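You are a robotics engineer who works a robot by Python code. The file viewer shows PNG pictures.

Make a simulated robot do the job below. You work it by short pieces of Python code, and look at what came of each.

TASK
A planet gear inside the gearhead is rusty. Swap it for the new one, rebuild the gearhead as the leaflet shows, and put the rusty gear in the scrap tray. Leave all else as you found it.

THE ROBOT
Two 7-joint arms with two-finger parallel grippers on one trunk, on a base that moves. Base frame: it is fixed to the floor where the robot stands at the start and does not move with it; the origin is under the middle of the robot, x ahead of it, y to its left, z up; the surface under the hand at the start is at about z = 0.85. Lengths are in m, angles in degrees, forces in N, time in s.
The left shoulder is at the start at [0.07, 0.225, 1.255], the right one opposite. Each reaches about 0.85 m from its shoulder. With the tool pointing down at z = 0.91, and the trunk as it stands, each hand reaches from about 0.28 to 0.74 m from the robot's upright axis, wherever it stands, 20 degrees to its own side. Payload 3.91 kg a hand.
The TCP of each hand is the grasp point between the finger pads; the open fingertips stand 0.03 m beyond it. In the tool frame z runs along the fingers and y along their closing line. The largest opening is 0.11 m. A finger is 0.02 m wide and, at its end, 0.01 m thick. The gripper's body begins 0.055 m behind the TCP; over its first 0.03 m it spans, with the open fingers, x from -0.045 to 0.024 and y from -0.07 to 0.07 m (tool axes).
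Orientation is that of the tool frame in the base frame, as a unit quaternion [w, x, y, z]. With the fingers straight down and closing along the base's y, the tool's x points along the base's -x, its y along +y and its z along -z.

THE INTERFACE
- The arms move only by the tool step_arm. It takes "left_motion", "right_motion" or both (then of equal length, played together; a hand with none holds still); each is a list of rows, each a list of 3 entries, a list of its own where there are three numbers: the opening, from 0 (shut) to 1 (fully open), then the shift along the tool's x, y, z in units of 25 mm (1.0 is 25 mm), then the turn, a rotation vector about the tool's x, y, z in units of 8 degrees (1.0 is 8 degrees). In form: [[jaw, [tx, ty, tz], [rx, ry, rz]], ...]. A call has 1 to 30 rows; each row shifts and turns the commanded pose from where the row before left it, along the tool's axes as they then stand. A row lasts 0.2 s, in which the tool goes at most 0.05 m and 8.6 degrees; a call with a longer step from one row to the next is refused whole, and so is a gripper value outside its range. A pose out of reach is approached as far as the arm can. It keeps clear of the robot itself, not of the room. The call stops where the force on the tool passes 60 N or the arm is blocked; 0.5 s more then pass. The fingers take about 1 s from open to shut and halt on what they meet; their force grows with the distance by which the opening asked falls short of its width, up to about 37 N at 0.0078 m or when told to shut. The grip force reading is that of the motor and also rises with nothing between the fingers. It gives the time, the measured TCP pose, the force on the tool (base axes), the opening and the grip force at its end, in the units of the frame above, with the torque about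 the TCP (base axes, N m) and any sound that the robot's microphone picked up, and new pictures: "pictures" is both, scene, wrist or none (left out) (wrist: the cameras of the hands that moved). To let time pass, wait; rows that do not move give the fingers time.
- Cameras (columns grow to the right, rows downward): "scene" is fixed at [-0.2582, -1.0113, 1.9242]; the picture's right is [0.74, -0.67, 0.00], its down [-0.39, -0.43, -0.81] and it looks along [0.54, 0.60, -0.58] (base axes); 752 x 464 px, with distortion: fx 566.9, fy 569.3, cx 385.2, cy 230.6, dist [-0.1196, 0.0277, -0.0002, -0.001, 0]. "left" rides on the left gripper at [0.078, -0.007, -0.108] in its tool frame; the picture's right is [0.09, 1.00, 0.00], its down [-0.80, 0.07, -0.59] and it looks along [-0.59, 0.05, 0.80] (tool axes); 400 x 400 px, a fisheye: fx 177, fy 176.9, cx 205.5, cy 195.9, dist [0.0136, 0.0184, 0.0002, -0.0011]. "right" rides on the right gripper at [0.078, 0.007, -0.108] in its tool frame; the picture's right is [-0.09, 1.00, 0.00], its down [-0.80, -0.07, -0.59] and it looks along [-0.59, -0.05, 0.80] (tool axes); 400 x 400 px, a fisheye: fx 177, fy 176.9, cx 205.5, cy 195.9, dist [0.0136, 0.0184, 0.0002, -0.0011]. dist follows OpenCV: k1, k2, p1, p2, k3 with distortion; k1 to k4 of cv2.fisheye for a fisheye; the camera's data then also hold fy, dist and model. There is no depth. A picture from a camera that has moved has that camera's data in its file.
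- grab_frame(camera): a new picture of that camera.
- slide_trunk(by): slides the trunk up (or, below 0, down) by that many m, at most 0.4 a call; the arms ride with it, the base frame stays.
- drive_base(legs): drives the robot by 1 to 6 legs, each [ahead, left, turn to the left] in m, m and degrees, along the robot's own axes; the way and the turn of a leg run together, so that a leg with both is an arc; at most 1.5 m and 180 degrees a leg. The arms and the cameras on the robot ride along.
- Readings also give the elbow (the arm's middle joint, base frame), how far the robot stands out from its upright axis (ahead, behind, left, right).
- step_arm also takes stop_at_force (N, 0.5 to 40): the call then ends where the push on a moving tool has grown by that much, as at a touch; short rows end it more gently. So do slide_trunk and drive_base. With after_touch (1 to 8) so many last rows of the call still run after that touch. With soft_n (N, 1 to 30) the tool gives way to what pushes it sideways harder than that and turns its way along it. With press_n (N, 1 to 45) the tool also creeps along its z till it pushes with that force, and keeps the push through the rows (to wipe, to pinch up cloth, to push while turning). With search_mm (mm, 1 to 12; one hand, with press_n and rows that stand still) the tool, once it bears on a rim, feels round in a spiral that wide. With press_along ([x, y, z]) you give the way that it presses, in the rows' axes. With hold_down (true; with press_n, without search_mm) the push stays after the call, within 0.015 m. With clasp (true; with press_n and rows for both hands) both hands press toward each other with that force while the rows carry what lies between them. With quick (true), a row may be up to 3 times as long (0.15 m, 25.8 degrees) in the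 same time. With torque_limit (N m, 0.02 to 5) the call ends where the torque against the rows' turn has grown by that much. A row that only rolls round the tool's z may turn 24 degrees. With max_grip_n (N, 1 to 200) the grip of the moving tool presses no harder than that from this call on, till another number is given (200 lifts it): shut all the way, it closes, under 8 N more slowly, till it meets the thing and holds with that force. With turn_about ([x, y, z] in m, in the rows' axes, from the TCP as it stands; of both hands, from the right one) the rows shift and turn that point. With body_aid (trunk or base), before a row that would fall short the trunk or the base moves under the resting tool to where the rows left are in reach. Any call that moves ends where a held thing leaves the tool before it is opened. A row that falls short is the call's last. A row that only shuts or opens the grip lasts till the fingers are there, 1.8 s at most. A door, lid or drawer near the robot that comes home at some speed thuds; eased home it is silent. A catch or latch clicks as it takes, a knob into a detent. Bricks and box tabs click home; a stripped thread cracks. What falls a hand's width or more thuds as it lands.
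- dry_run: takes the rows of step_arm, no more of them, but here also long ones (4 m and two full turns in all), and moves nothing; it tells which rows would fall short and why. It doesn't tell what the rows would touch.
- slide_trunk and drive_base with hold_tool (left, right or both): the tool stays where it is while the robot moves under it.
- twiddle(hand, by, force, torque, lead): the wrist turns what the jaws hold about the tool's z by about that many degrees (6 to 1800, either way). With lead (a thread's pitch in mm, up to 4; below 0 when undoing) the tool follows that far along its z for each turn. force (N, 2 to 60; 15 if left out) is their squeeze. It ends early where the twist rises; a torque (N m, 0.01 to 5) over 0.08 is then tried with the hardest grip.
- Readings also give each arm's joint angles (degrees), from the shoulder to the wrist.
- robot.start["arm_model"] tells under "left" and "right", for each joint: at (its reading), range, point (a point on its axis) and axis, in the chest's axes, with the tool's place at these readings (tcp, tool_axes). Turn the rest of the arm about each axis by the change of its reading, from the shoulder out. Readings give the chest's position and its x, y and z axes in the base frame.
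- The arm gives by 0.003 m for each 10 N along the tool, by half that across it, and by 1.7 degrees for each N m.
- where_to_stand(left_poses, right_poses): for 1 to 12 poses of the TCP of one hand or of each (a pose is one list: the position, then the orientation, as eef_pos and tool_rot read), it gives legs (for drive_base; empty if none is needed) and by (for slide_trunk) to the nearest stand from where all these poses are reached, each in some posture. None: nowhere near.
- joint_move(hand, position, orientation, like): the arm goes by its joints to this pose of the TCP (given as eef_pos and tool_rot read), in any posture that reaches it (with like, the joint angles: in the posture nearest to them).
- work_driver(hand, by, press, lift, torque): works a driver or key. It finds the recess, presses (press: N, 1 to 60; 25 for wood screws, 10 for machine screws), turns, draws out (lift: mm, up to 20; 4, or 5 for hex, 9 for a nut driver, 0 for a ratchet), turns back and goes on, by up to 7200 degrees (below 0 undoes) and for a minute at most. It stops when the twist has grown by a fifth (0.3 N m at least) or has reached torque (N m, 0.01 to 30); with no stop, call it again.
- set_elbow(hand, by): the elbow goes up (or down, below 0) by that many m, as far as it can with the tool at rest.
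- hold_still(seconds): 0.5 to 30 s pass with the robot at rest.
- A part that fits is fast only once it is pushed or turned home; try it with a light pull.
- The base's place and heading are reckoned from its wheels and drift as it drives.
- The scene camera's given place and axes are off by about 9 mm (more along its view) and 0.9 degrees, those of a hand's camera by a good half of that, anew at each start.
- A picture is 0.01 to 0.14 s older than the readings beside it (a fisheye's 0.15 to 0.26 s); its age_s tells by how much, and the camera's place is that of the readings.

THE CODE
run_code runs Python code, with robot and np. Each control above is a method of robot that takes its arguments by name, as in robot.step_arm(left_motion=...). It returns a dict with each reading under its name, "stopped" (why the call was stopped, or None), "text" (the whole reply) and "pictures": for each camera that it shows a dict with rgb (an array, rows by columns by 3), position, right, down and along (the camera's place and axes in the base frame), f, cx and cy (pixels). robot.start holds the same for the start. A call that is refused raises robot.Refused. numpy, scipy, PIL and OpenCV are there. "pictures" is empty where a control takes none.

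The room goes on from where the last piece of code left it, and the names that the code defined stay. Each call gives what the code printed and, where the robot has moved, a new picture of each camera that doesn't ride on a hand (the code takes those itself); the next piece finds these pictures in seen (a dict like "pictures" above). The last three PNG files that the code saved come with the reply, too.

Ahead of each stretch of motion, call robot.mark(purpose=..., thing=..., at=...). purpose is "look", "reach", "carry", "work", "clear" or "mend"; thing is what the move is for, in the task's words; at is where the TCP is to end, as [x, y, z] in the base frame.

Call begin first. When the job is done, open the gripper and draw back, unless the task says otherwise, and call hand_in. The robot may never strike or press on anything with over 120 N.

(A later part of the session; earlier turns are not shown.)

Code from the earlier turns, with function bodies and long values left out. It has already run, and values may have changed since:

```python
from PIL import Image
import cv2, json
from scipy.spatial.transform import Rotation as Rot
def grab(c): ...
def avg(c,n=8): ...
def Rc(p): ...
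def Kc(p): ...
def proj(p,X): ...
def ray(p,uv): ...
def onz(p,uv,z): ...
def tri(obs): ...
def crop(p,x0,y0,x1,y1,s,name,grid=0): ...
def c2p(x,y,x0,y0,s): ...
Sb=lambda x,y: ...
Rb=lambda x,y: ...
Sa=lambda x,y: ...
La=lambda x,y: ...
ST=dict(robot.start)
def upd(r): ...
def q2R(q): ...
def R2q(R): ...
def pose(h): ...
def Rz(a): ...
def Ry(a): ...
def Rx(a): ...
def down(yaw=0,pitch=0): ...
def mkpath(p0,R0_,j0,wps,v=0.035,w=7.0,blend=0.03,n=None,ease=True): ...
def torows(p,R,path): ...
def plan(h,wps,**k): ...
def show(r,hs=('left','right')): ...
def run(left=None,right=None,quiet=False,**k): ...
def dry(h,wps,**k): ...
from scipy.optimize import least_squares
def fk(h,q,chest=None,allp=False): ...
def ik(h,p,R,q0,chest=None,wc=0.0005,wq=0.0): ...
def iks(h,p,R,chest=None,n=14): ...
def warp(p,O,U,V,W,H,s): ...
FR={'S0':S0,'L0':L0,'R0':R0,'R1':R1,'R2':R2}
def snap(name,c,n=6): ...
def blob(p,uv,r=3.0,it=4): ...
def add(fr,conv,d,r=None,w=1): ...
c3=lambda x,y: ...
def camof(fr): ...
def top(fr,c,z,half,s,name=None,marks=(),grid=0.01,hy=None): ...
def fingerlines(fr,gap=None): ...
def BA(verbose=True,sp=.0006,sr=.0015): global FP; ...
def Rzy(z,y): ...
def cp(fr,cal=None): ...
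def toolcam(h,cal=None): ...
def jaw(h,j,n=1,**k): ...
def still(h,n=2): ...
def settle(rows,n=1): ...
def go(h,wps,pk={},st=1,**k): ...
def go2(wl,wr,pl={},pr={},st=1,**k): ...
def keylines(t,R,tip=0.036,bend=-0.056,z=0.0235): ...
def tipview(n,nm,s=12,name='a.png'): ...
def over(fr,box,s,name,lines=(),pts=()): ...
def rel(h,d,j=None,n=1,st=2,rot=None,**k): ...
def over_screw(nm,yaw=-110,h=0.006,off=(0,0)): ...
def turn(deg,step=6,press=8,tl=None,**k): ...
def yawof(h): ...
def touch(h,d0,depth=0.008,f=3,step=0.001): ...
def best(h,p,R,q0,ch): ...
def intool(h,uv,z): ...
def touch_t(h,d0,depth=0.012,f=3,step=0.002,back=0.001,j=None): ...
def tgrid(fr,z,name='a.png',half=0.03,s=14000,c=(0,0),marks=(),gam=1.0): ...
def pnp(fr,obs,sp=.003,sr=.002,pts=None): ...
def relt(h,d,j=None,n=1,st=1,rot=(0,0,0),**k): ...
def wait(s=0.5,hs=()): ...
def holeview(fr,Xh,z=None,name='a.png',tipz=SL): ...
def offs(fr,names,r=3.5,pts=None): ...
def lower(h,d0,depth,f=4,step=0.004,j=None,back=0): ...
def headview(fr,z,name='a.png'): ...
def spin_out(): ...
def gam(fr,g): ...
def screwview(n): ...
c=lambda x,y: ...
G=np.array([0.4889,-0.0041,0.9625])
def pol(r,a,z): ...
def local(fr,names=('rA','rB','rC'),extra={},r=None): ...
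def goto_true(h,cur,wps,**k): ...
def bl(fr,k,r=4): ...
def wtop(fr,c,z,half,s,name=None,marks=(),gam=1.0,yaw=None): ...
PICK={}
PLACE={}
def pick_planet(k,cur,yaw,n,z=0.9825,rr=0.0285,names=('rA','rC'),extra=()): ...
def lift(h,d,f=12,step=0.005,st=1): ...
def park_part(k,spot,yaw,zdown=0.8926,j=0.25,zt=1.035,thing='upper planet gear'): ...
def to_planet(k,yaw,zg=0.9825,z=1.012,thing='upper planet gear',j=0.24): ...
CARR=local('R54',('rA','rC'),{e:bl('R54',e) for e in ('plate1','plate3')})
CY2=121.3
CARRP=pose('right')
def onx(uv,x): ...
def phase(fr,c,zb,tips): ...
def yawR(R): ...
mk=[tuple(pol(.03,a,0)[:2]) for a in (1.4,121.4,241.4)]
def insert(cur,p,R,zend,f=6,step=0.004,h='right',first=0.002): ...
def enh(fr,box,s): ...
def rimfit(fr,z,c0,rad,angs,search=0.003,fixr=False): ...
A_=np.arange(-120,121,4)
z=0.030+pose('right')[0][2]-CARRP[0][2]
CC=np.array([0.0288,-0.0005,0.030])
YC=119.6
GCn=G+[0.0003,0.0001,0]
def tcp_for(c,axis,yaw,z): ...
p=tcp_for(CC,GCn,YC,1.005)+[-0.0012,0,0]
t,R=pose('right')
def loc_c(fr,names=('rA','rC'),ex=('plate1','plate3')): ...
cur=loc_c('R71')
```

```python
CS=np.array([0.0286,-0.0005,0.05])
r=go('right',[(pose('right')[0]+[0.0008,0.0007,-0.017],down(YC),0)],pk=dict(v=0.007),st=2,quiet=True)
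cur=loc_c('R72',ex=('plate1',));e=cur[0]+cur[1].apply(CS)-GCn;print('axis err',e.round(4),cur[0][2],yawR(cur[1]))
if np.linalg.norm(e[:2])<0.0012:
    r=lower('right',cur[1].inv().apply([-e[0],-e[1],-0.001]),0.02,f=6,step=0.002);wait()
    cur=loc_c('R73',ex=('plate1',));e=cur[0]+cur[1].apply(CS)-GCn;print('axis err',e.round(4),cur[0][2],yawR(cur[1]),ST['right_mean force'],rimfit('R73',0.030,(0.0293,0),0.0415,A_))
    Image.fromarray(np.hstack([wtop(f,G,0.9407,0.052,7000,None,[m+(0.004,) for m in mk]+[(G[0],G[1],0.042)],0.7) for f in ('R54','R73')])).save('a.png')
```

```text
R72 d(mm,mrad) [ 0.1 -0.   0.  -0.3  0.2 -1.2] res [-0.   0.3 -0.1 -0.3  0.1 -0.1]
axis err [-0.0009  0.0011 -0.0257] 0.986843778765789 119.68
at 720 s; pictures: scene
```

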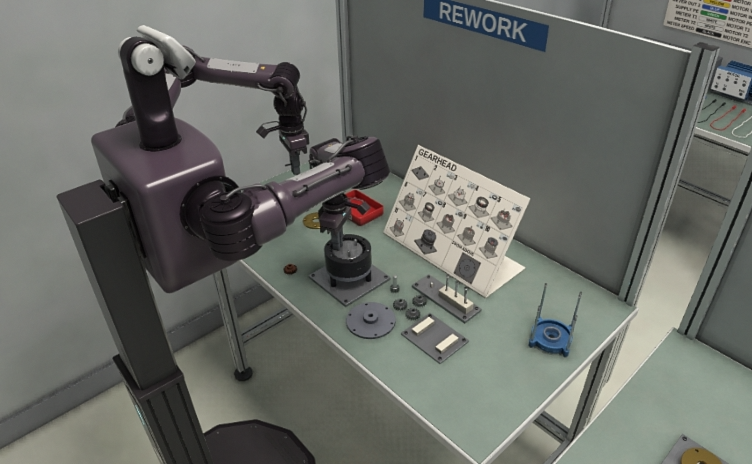

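```python
r=lower('right',cur[1].inv().apply([-e[0],-e[1],-0.0005]),0.02,f=6,step=0.002);wait()
cur=loc_c('R73',ex=('plate1',));e=cur[0]+cur[1].apply(CS)-GCn;print('axis err',e.round(4),cur[0][2],yawR(cur[1]),ST['right_mean force'],rimfit('R73',0.030,(0.0293,0),0.0415,A_))
Image.fromarray(np.hstack([wtop(f,G,0.9407,0.052,7000,None,[m+(0.004,) for m in mk]+[(G[0],G[1],0.042)],0.7) for f in ('R54','R73')])).save('a.png')
```

```text
t 722.5 stopped: stopped in row 11 (right hand): the force on the tool changed by as much as was asked; the commanded pose now lies on the row's line, as far along as the tool got
  right [0.4745 0.0203 0.9716] z [ 0.001  0.002 -1.   ] y [-0.868 -0.496 -0.002] gap 0.0073 grip 36.9 F [0.8, 0.4, -2.4] T [0.04, 0.12, 0.02] J [93.0, 3.4, -116.3, 80.4, -64.4, 6.9, 48.3]
   > right joints allow a turn about the tool's z of: [130.0, -240.0]
   > stopped in row 11 (right hand): the force on the tool changed by as much as was asked; the commanded pose now lies on the row's line, as far along as the tool got
R73 d(mm,mrad) [ 0.7 -0.4 -1.1 -0.5  0.5 -0.9] res [-0.1  0.2 -0.  -0.2  0.1 -0.1]
axis err [ 0.0006 -0.0006 -0.042 ] 0.9705332247296237 119.69 [-0.11, -0.09, -3.31] (array([ 0.02843484, -0.00052551,  0.04168228]), np.float64(0.07034305832240989))
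at 723 s; pictures: scene, a.png
```

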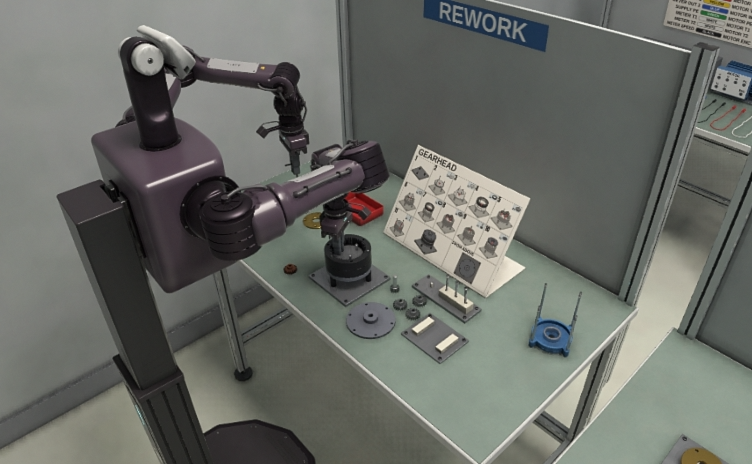

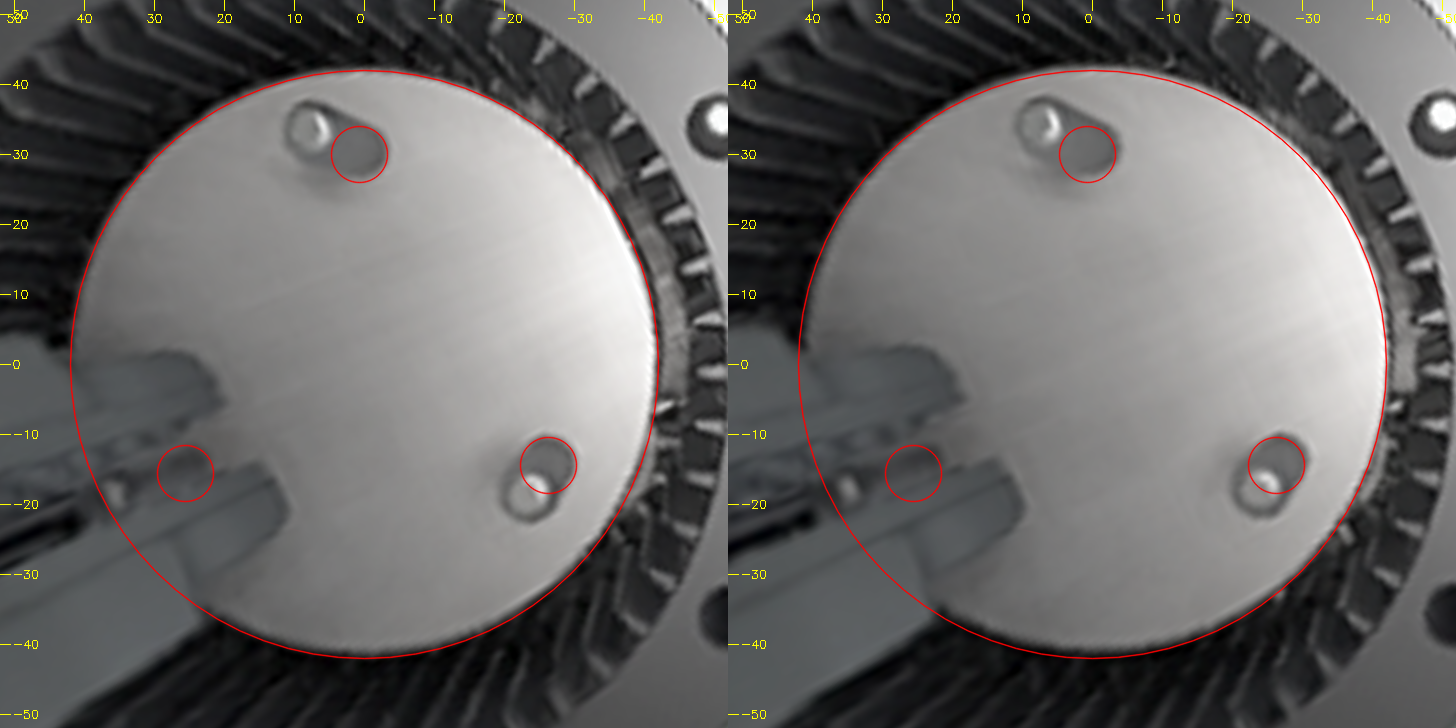

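```python
t,R=pose('right')
robot.mark(purpose='clear',thing='upper carrier',at=[t[0],t[1],1.005])
r=jaw('right',0.125,quiet=True)
r=go('right',[(t+[0,0,0.034],down(121),0.14)],pk=dict(v=0.02),st=1,quiet=True);wait()
cur=loc_c('R74')
def carrier_fit(fr,angs=A_):
    t,R=FR[fr]['true'];X=R.inv().apply(np.r_[G[:2],0.9407]-t);s,_=rimfit(fr,X[2],X[:2],0.0415,angs)
    print('carrier centre',(t+R.apply([s[0],s[1],X[2]])-G).round(4),'r',s[2].round(4));return t+R.apply([s[0],s[1],X[2]])
carrier_fit('R53');CEN=carrier_fit('R74')
Image.fromarray(np.hstack([wtop(f,G,0.959,0.04,9000,None,[m+(0.004,) for m in mk],0.7) for f in ('R53','R74')])).save('b.png')
def to_parked(k,yaw,thing='upper planet gear'):
    t,R=pose('right');p=PLACE[k][0]+[0,0,0.024]
    robot.mark(purpose='reach',thing=thing,at=PLACE[k][0].tolist())
    Rm=R*Rot.from_rotvec((R.inv()*down(yaw)).as_rotvec()*0.1)
    r=go('right',[([t[0],t[1],max(t[2],1.02)],Rm,0.2),([p[0],p[1],1.015],down(yaw),0.28),(p,down(yaw),0.28)],pk=dict(blend=0.04),st=0);wait()
    fr='Rq'+k;snap(fr,'right',12);z=0.0222+pose('right')[0][2]-0.8925
    Image.fromarray(np.hstack([tgrid(fr,z,None,half=0.025,s=14000,marks=[(0,0,0.009)],gam=.7),tgrid(fr,z+0.018,None,half=0.025,s=14000,marks=[(0,0,0.02)],gam=.7)])).save('a.png');print('hub z',z)
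to_parked('B',122)
```

```text
R74 d(mm,mrad) [ 1.4  0.1  0.  -0.5  0.1 -0.1] res [-0.1  0.1  0.  -0.1  0.1 -0.1 -0.  -0. ]
carrier centre [ 0.0004  0.0002 -0.0218] r 0.0417
carrier centre [ 0.0016 -0.0004 -0.0218] r 0.0416
t 729.7 stopped: None
  right [ 0.5249 -0.2387  0.9146] z [-0.004  0.002 -1.   ] y [-0.847 -0.531  0.002] gap 0.0303 grip 0.0 F [0.2, -0.3, -1.2] T [0.01, 0.0, 0.01] J [89.5, 35.0, -123.5, 79.7, -56.4, 5.3, 14.3]
   > right joints allow a turn about the tool's z of: [170.0, -200.0]
hub z 0.044499999999999984
at 730 s; pictures: scene, b.png, a.png
```

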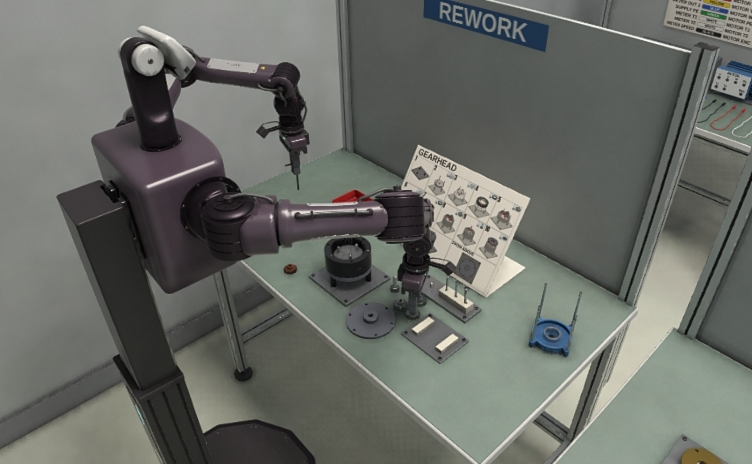

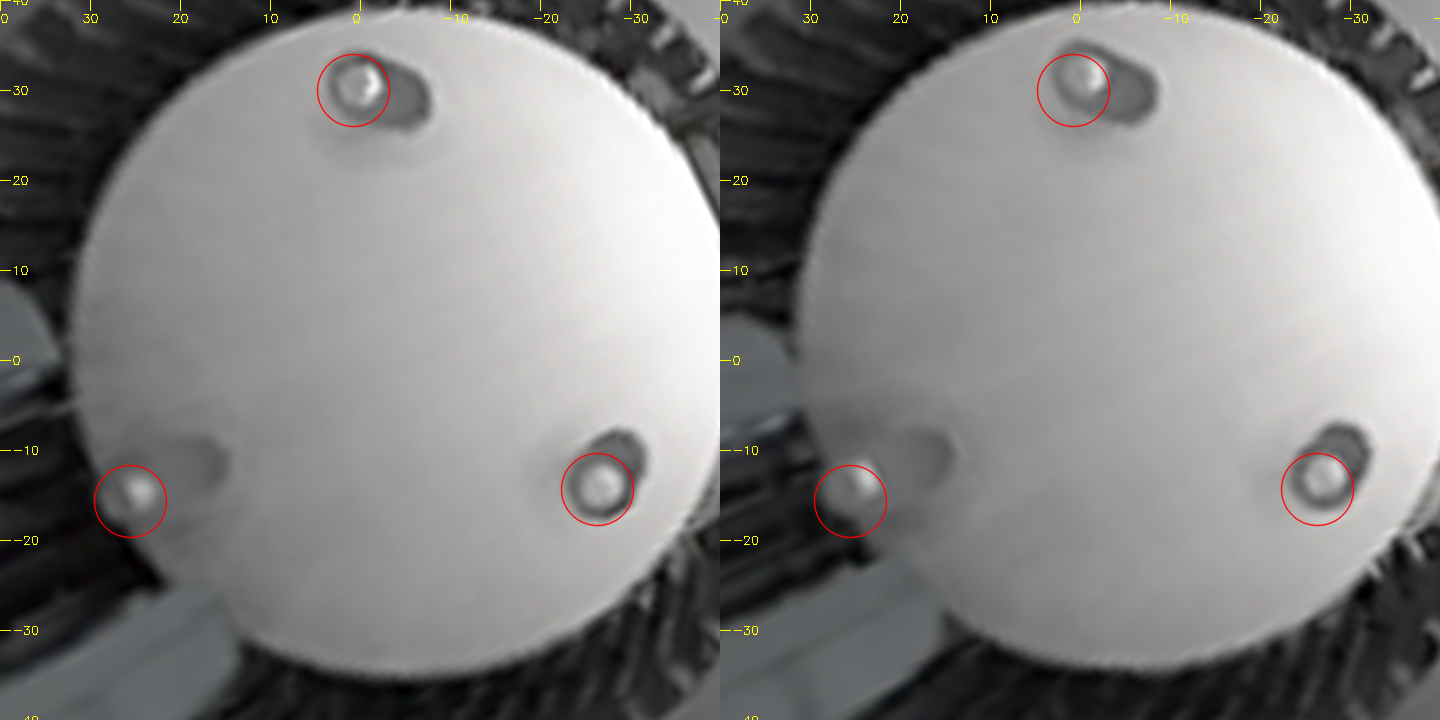

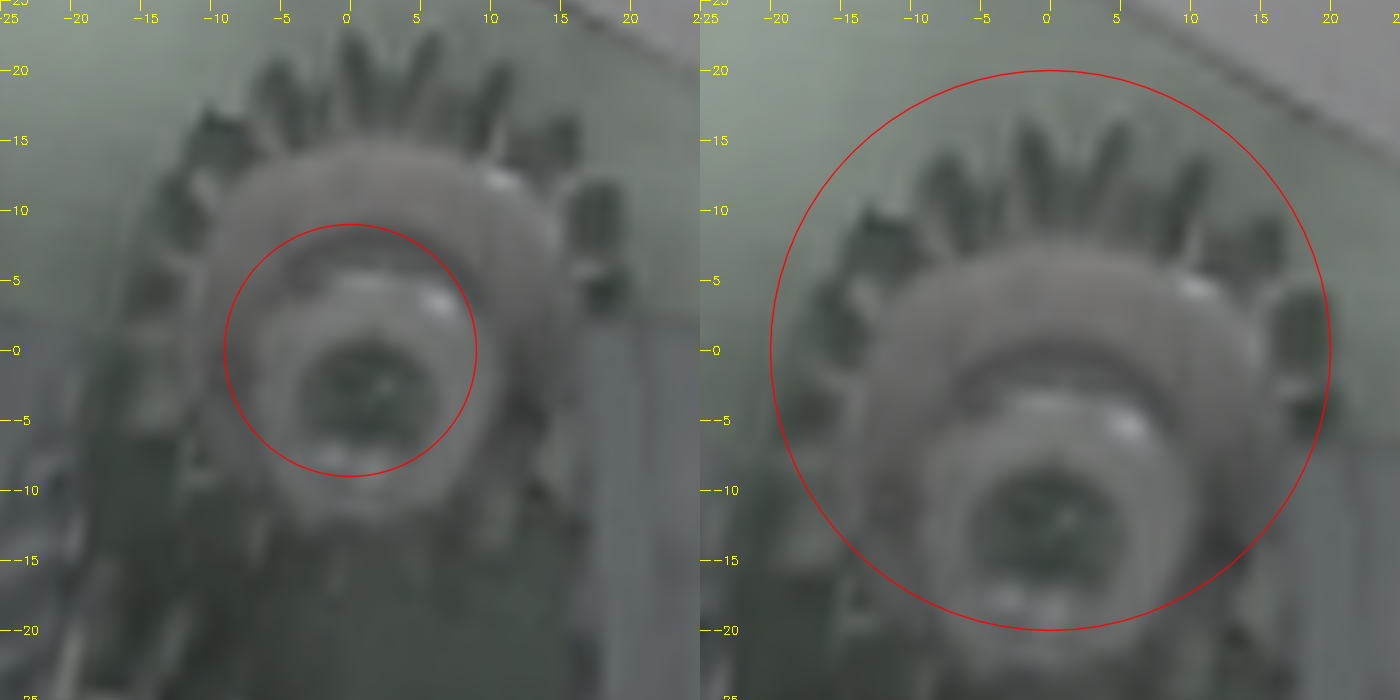

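```python
def grip_parked(k,yaw,c,z,off=-0.002):
    t,R=pose('right');hub=t+R.apply([c[0],c[1],z]);p=hub-down(yaw).apply([off,0,0.0224])
    r=go('right',[(p+[0,0,0.012],down(yaw),0.24),(p,down(yaw),0.23)],pk=dict(v=0.01,blend=0.004),st=0,quiet=True);print(r['right_ft_force'])
    r=jaw('right',0,max_grip_n=30,quiet=True);print('gap',ST['right_finger_gap'])
    assert 0.014<ST['right_finger_gap']<0.019
def carry_to_pin(k,yaw,pin,fr,names,ex,z=1.0105,off=-0.002):
    p=tcp_for([off,0],pin,yaw,z)+[-0.001,0,0];t,R=pose('right')
    robot.mark(purpose='carry',thing='upper planet gear',at=[p[0],p[1],0.983])
    r=go('right',[([t[0],t[1],1.03],R,0),(p+[0.003,-0.006,0.022],down(yaw),0),(p,down(yaw),0)],pk=dict(blend=0.025),st=0);wait()
    return loc_c(fr,names,ex)
grip_parked('B',122,(-0.0036,0.0013),0.0445)
PIN={'B':G+[-0.0146,0.0250,0],'C':G+[0.0316,-0.0003,0],'A':G+[-0.0128,-0.0271,0]}
cur=carry_to_pin('B',121.7,PIN['B'],'R75',('rA','rC'),('plate1','plate3'))
b=(180,145,220,200)
Image.fromarray(np.hstack([enh('R47',b,13),enh('R48',b,13),enh('R75',b,13)])).save('a.png');print(cur[0],yawR(cur[1]),PICK['B'][0],yawR(PICK['B'][1]))
```

```text
[-0.5, -0.3, 0.0]
gap 0.016
t 736.4 stopped: None
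  right [0.4748 0.0206 1.0085] z [-0.004 -0.007 -1.   ] y [-0.85  -0.526  0.007] gap 0.016 grip 28.5 F [0.2, -0.5, -0.3] T [0.02, -0.03, -0.03] J [95.9, 4.2, -113.3, 82.1, -68.5, 8.7, 46.7]
   > right joints allow a turn about the tool's z of: [130.0, -240.0]
R75 d(mm,mrad) [ 0.9  0.1 -0.4 -0.5  0.3 -1.4] res [-0.1  0.3 -0.  -0.2  0.1  0.   0.1 -0.2]
[0.47583042 0.02080777 1.00834027] 121.66 [0.47418515 0.02004174 0.98265388] 122.23
at 737 s; pictures: scene, a.png
```

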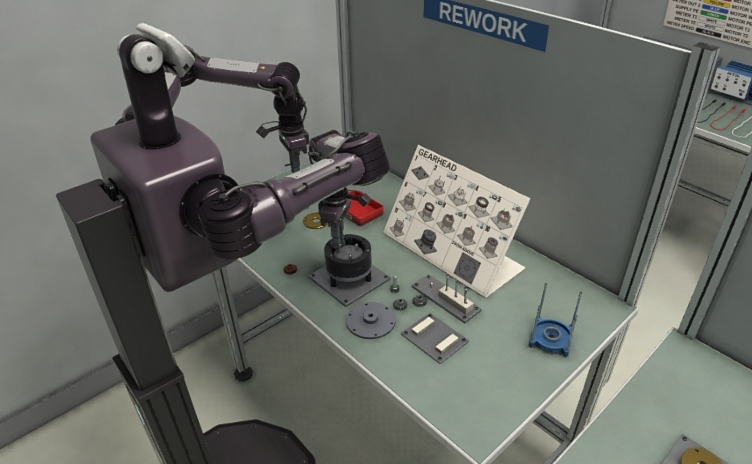

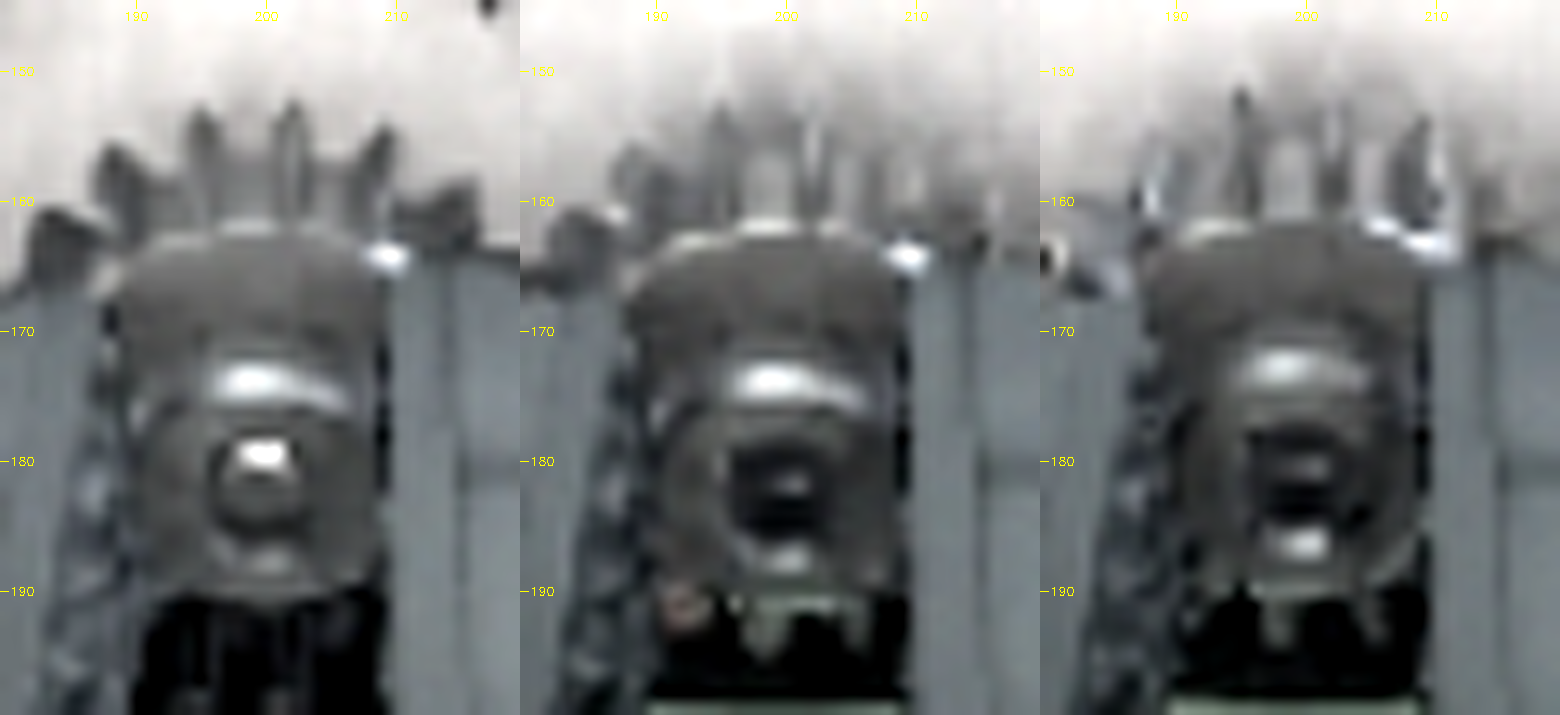

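```python
def seat(cur,xy,yaw,fr,names,ex,zend=0.980,f=7):
    R=Rz(yaw-yawR(cur[1]))*cur[1];R=R*Rot.from_rotvec((R.inv()*down(yaw)).as_rotvec()*0.5)
    r=insert(cur,np.r_[xy,0],R,zend,f=f,step=0.0025,first=0.0005);wait()
    c=loc_c(fr,names,ex);print('true',c[0].round(4),yawR(c[1]),ST['right_mean force'],ST['right_wrist_torque']);return c
cur=seat(cur,(0.4744,0.0205),123.2,'R76',('rA','rC'),('plate1','plate3'))
Image.fromarray(np.hstack([enh('R47',b,13),enh('R76',b,13)])).save('a.png')
```

```text
t 740.3 stopped: stopped in row 14 (right hand): the force on the tool changed by as much as was asked; the commanded pose now lies on the row's line, as far along as the tool got
  right [0.4735 0.0198 0.9842] z [-0.    -0.004 -1.   ] y [-0.834 -0.552  0.003] gap 0.016 grip 28.6 F [0.2, 0.6, -0.8] T [-0.01, 0.01, 0.02] J [94.4, 3.3, -116.1, 81.0, -65.1, 7.9, 45.1]
   > right joints allow a turn about the tool's z of: [140.0, -240.0]
   > stopped in row 14 (right hand): the force on the tool changed by as much as was asked; the commanded pose now lies on the row's line, as far along as the tool got
R76 d(mm,mrad) [ 1.7  0.3 -0.7 -0.3  0.4 -1.3] res [-0.1  0.3 -0.1 -0.3  0.1 -0.   0.  -0. ]
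true [0.4752 0.0202 0.9835] 123.46 [-0.28, -0.1, -0.56] [0.01, -0.01, -0.02]
at 741 s; pictures: scene, a.png
```

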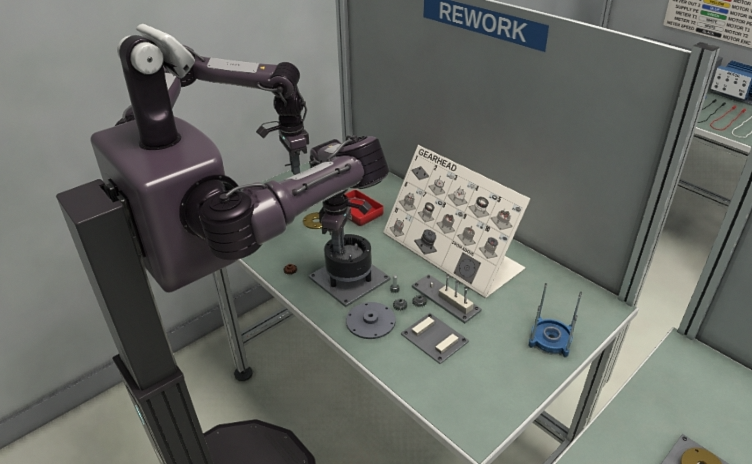

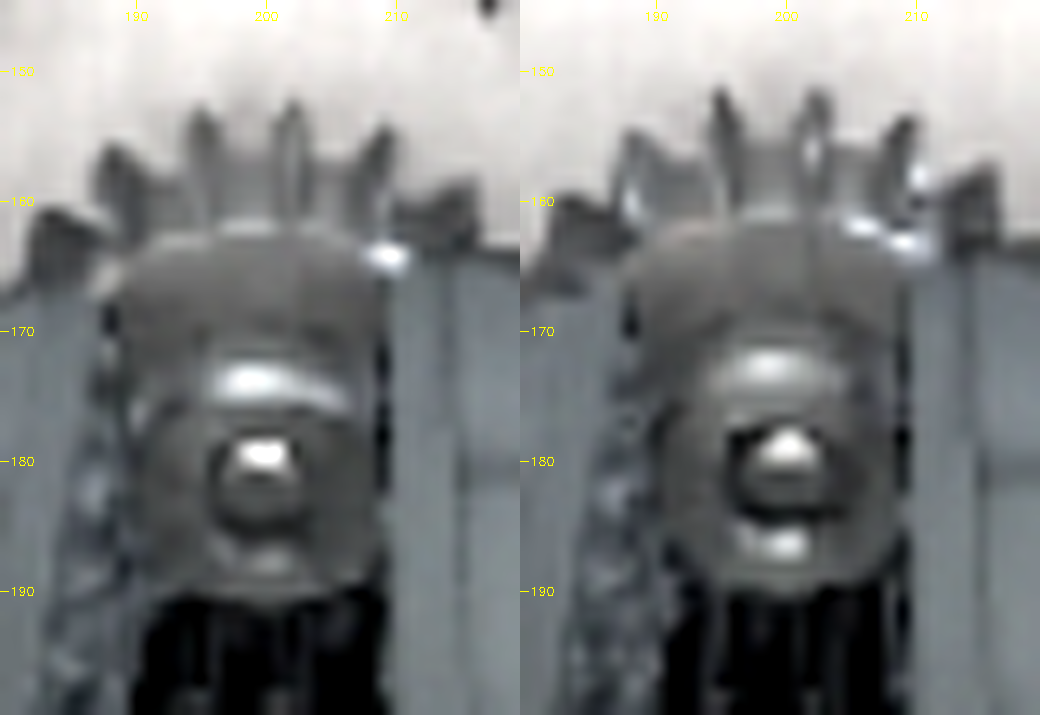

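```python
r=rel('right',[-0.0007,0.0009,0],st=1,quiet=True);print(r['right_ft_force'])
def release_up(yaw,fr,names,ex,thing='upper planet gear',dz=0.027):
    t,R=pose('right')
    robot.mark(purpose='clear',thing=thing,at=[t[0],t[1],t[2]+dz])
    r=jaw('right',0.2,quiet=True)
    r=go('right',[(t+[0,0,dz],R,0.2)],pk=dict(v=0.018),st=1,quiet=True);wait()
    return loc_c(fr,names,ex)
cur=release_up(122,'R77',('rA','rC'),('plate1','plate3'))
carrier_fit('R77',np.arange(-95,96,4))
wtop('R77',G,0.959,0.045,9000,'b.png',[m+(0.004,) for m in mk],0.7)
to_parked('A',241.7)
```

```text
[-0.2, -0.6, -0.4]
R77 d(mm,mrad) [ 1.3  0.4 -0.1 -0.3  0.4 -0.9] res [-0.1  0.2 -0.  -0.2  0.1  0.   0.1 -0. ]
carrier centre [ 0.0008  0.0003 -0.0218] r 0.0416
t 748.3 stopped: None
  right [ 0.523  -0.1837  0.9153] z [-0.002 -0.001 -1.   ] y [ 0.88  -0.476 -0.001] gap 0.0302 grip 0.1 F [0.8, 0.1, -0.5] T [0.06, -0.01, -0.01] J [92.3, 26.5, -128.4, 80.6, -53.1, 7.5, -95.6]
   > right joints allow a turn about the tool's z of: [290.0, -80.0]
hub z 0.045399999999999996
at 749 s; pictures: scene, b.png, a.png
```

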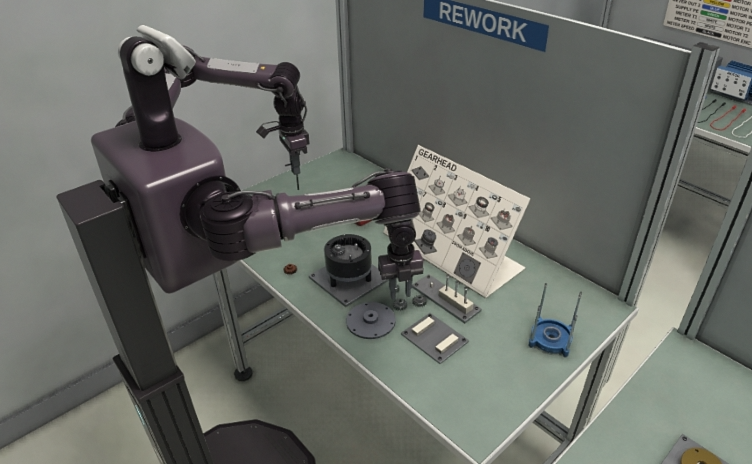

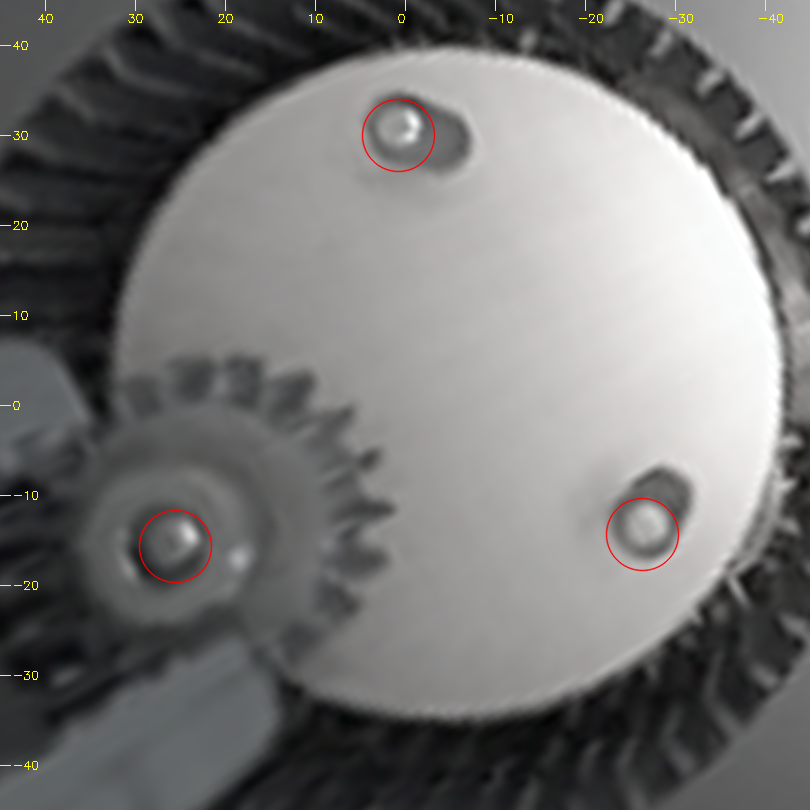

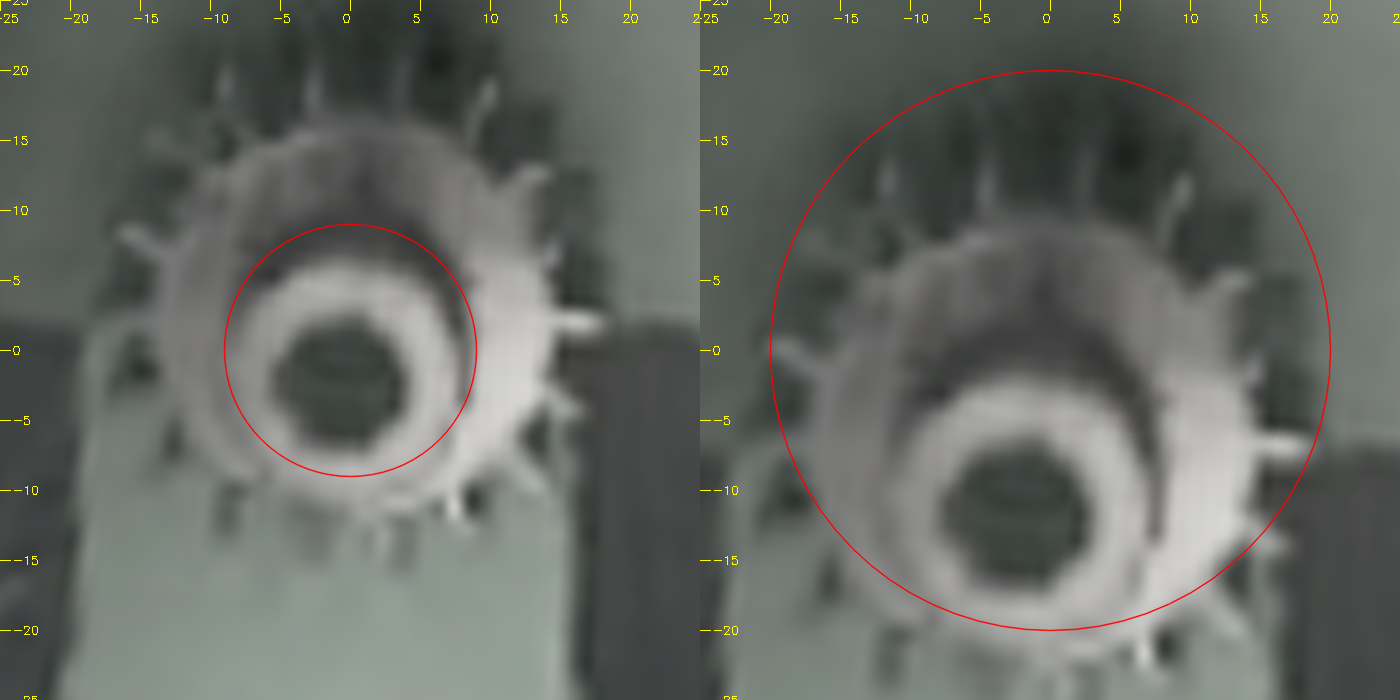

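```python
grip_parked('A',241.7,(-0.0023,-0.0007),0.0454)
PIN['A']=G+[-0.0133,-0.0267,0]
cur=carry_to_pin('A',240.2,PIN['A'],'R78',('rB','rC'),())
Image.fromarray(np.hstack([enh('R50',b,13),enh('R78',b,13)])).save('a.png');print(cur[0],yawR(cur[1]),PICK['A'][0],yawR(PICK['A'][1]))
wtop('R78',G,0.959,0.045,8000,'b.png',[m+(0.004,) for m in mk],0.7);
```

```text
[-0.8, -0.1, -0.1]
gap 0.017
t 753.4 stopped: None
  right [ 0.4749 -0.0301  1.0103] z [ 0.003  0.002 -1.   ] y [ 0.87  -0.492  0.002] gap 0.017 grip 24.4 F [0.2, -0.1, -1.3] T [0.0, -0.02, 0.0] J [96.7, 13.8, -113.2, 89.8, -68.3, 6.3, -74.6]
   > right joints allow a turn about the tool's z of: [250.0, -120.0]
R78 d(mm,mrad) [ 0.3 -0.1 -1.2 -0.1 -0.1 -1.2] res [-0.1 -0.3 -0.   0.3]
[ 0.47530053 -0.02990746  1.00938132] -119.55 [ 0.47501457 -0.02903632  0.98266195] -118.02
at 754 s; pictures: scene, a.png, b.png
```

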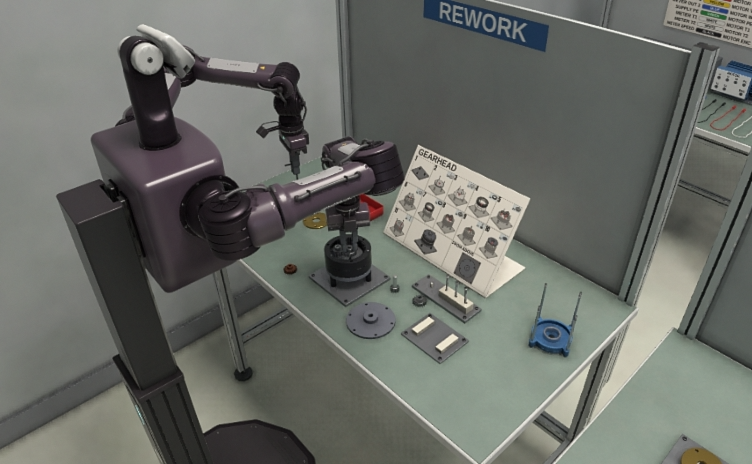

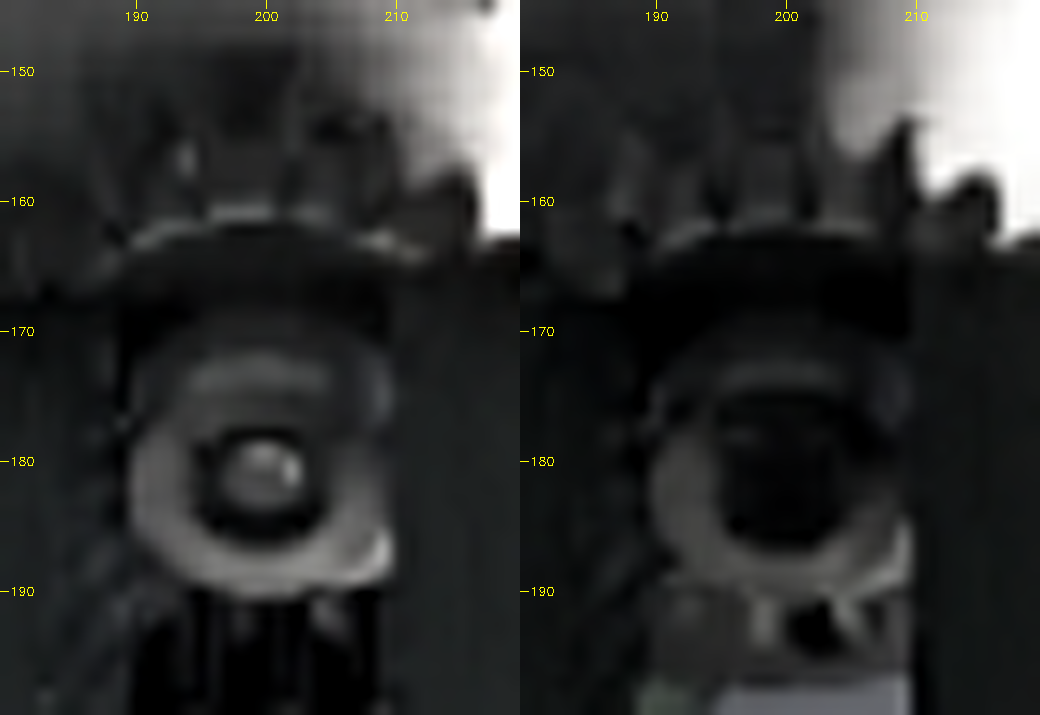

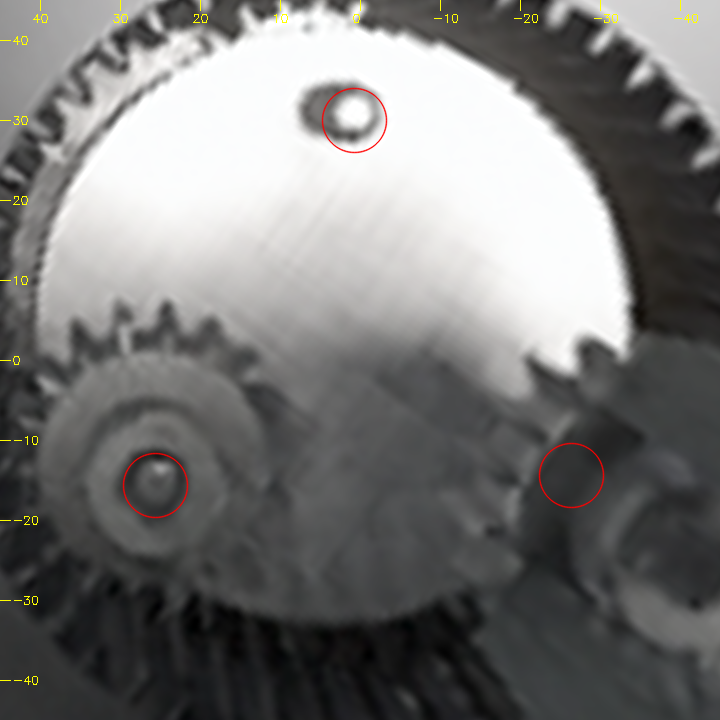

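```python
cur=seat(cur,(0.4758,-0.0290),240.3,'R79',('rB','rC'),())
Image.fromarray(np.hstack([enh('R50',b,13),enh('R79',b,13)])).save('a.png')
```

```text
t 757.4 stopped: stopped in row 14 (right hand): the force on the tool changed by as much as was asked; the commanded pose now lies on the row's line, as far along as the tool got
  right [ 0.4756 -0.0302  0.9835] z [ 0.  0. -1.] y [ 0.866 -0.5    0.   ] gap 0.017 grip 24.7 F [-0.7, -1.0, 0.0] T [-0.05, 0.05, 0.01] J [93.8, 12.5, -114.7, 86.9, -66.3, 4.8, -75.4]
   > right joints allow a turn about the tool's z of: [250.0, -110.0]
   > stopped in row 14 (right hand): the force on the tool changed by as much as was asked; the commanded pose now lies on the row's line, as far along as the tool got
R79 d(mm,mrad) [ 1.4  1.2 -0.1 -0.1 -0.2 -1.3] res [-0.1 -0.3  0.   0.3]
true [ 0.477  -0.0289  0.9833] -120.08 [-1.43, -0.82, -0.19] [-0.04, 0.01, 0.02]
at 758 s; pictures: scene, a.png
```

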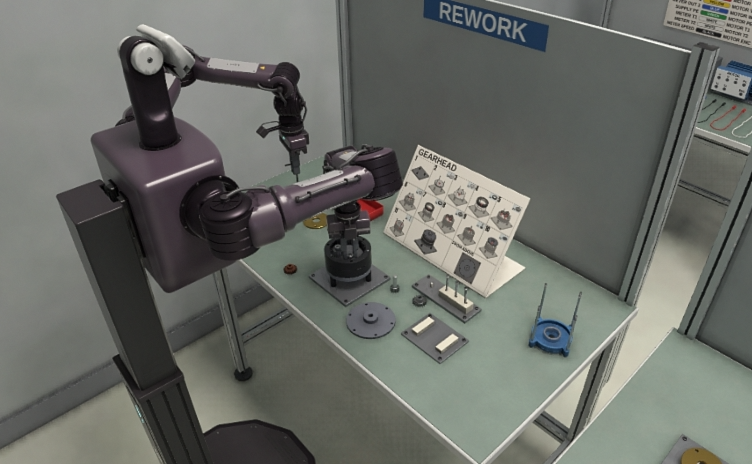

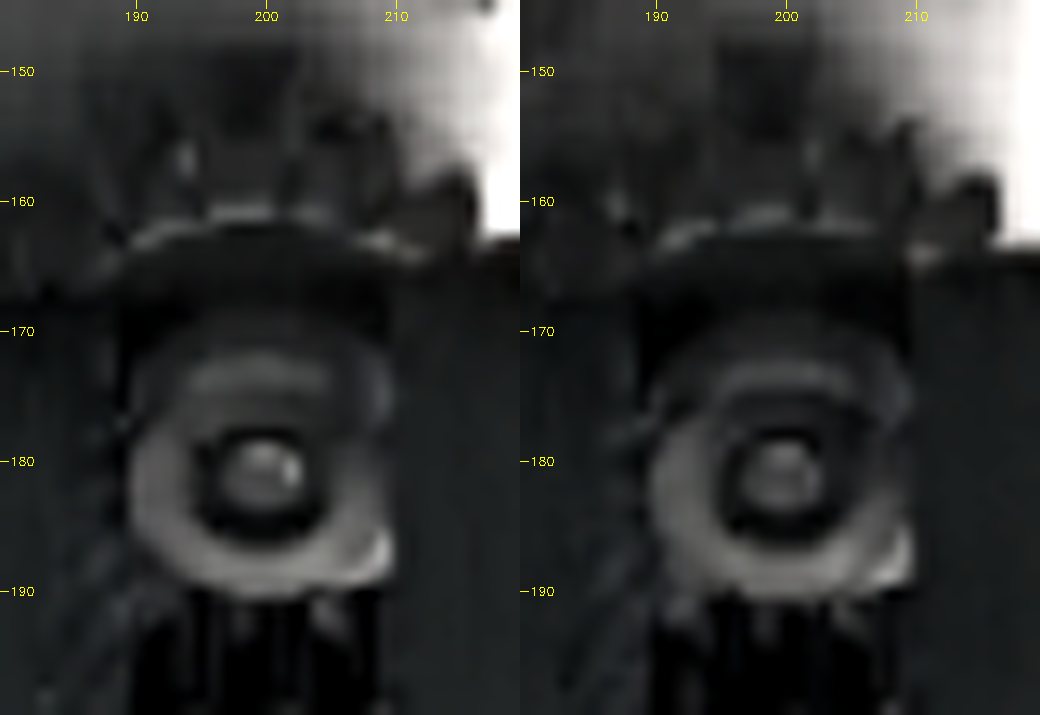

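```python
r=rel('right',[-0.0017,-0.0005,0],st=1,quiet=True);print(r['right_ft_force'])
cur=release_up(240,'R80',('rB','rC'),())
wtop('R80',G,0.959,0.045,9000,'b.png',[m+(0.004,) for m in mk],0.7)
to_parked('C',181.7)
```

```text
[0.8, -0.7, -1.0]
R80 d(mm,mrad) [-0.4 -0.2 -0.4 -0.1 -0.1 -1.1] res [-0.1 -0.3  0.   0.3]
t 764.1 stopped: None
  right [ 0.5692 -0.2118  0.9158] z [-0.004  0.004 -1.   ] y [ 0.034 -0.999 -0.004] gap 0.0303 grip 0.1 F [-0.2, 0.1, 0.5] T [0.03, 0.01, -0.01] J [83.9, 26.7, -115.4, 64.3, -61.9, 6.9, -51.4]
   > right joints allow a turn about the tool's z of: [240.0, -140.0]
hub z 0.044600000000000084
at 765 s; pictures: scene, b.png, a.png
```

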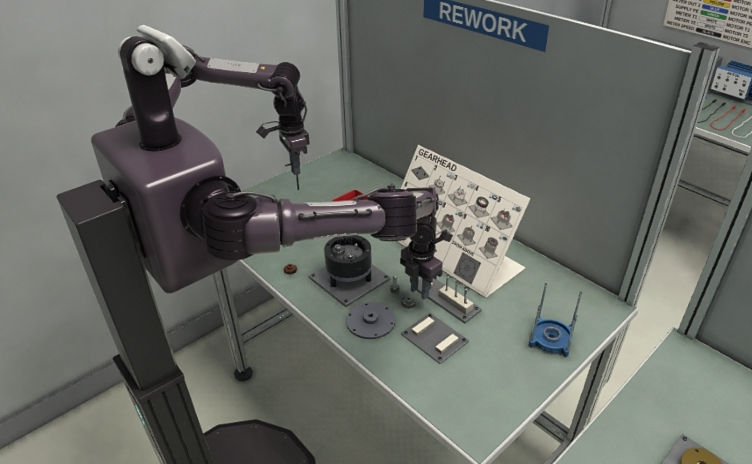

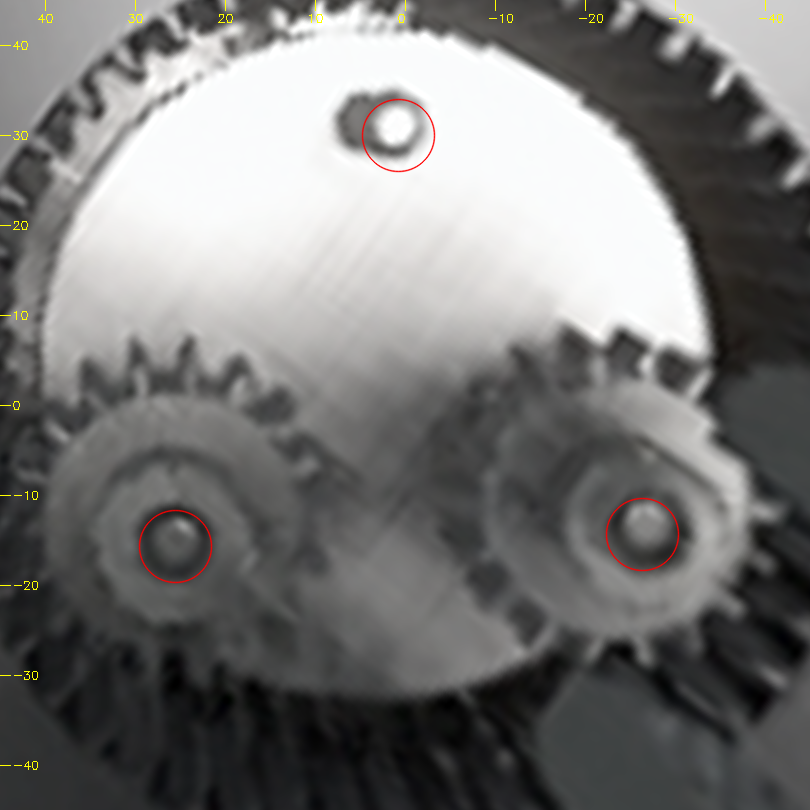

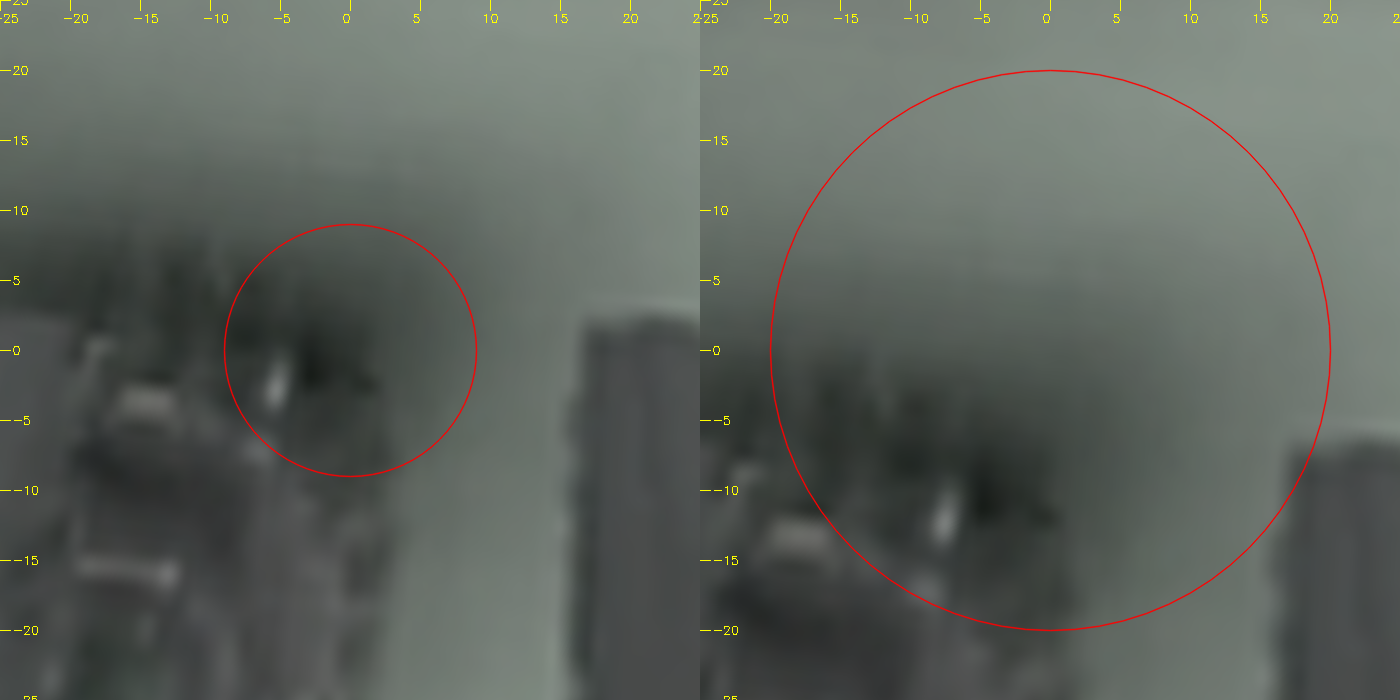

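```python
snap('S81','scene',10);snap('L81','left')
over(gam('RqC',.6),(80,60,320,240),5,'a.png')
Image.fromarray(np.hstack([over(gam(f,.8),(375,255,455,330),9,None) for f in ('S58','S81')])).save('b.png')
print(PLACE['C'][0],ST['right_eef_pos'],ST['right_elbow']);print(r['text'])
```

```text
[ 0.569  -0.2123  0.8919] [0.5685, -0.2129, 0.9149] [0.3446, -0.3475, 1.3122]
time: 758.4
left_eef_pos: [0.5017, 0.2506, 1.119]
left_tool_rot: [-0.001, 0.126, 0.992, 0.003]
left_ft_force: [0.5, -0.6, -0.5]
left_wrist_torque: [0.02, -0.01, -0.02]
left_finger_gap: 0.0044
left_gripper_force: 36.8
left_joint angles: [111.7, 46.8, -113.4, 98.2, -80.8, 13.0, 125.0]
left_elbow: [0.2765, 0.4316, 1.4229]
right_eef_pos: [0.4752, -0.0298, 0.9835]
right_tool_rot: [0.001, 0.866, 0.5, 0.001]
right_ft_force: [0.8, -0.7, -1.0]
right_wrist_torque: [-0.03, 0.01, 0.02]
right_finger_gap: 0.017
right_gripper_force: 25.3
right_joint angles: [93.9, 12.6, -114.6, 87.2, -66.2, 4.5, -75.2]
right_elbow: [0.3654, -0.2724, 1.3628]
right joints allow a turn about the tool's z of: [250.0, -110.0]
trunk travel left (down, up): [-0.847, 0.093]
robot x, y, heading: [0.0027, -0.0001, -0.2]
stands out: [0.553, 0.265, 0.51, 0.344]
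chest position: [0.0061, 0.0018, 1.3515]
chest axes: [[1.0, 0.0001, -0.0049], [-0.0001, 1.0, -0.0011], [0.0049, 0.0011, 1.0]]
at 765 s; pictures: a.png, b.png
```

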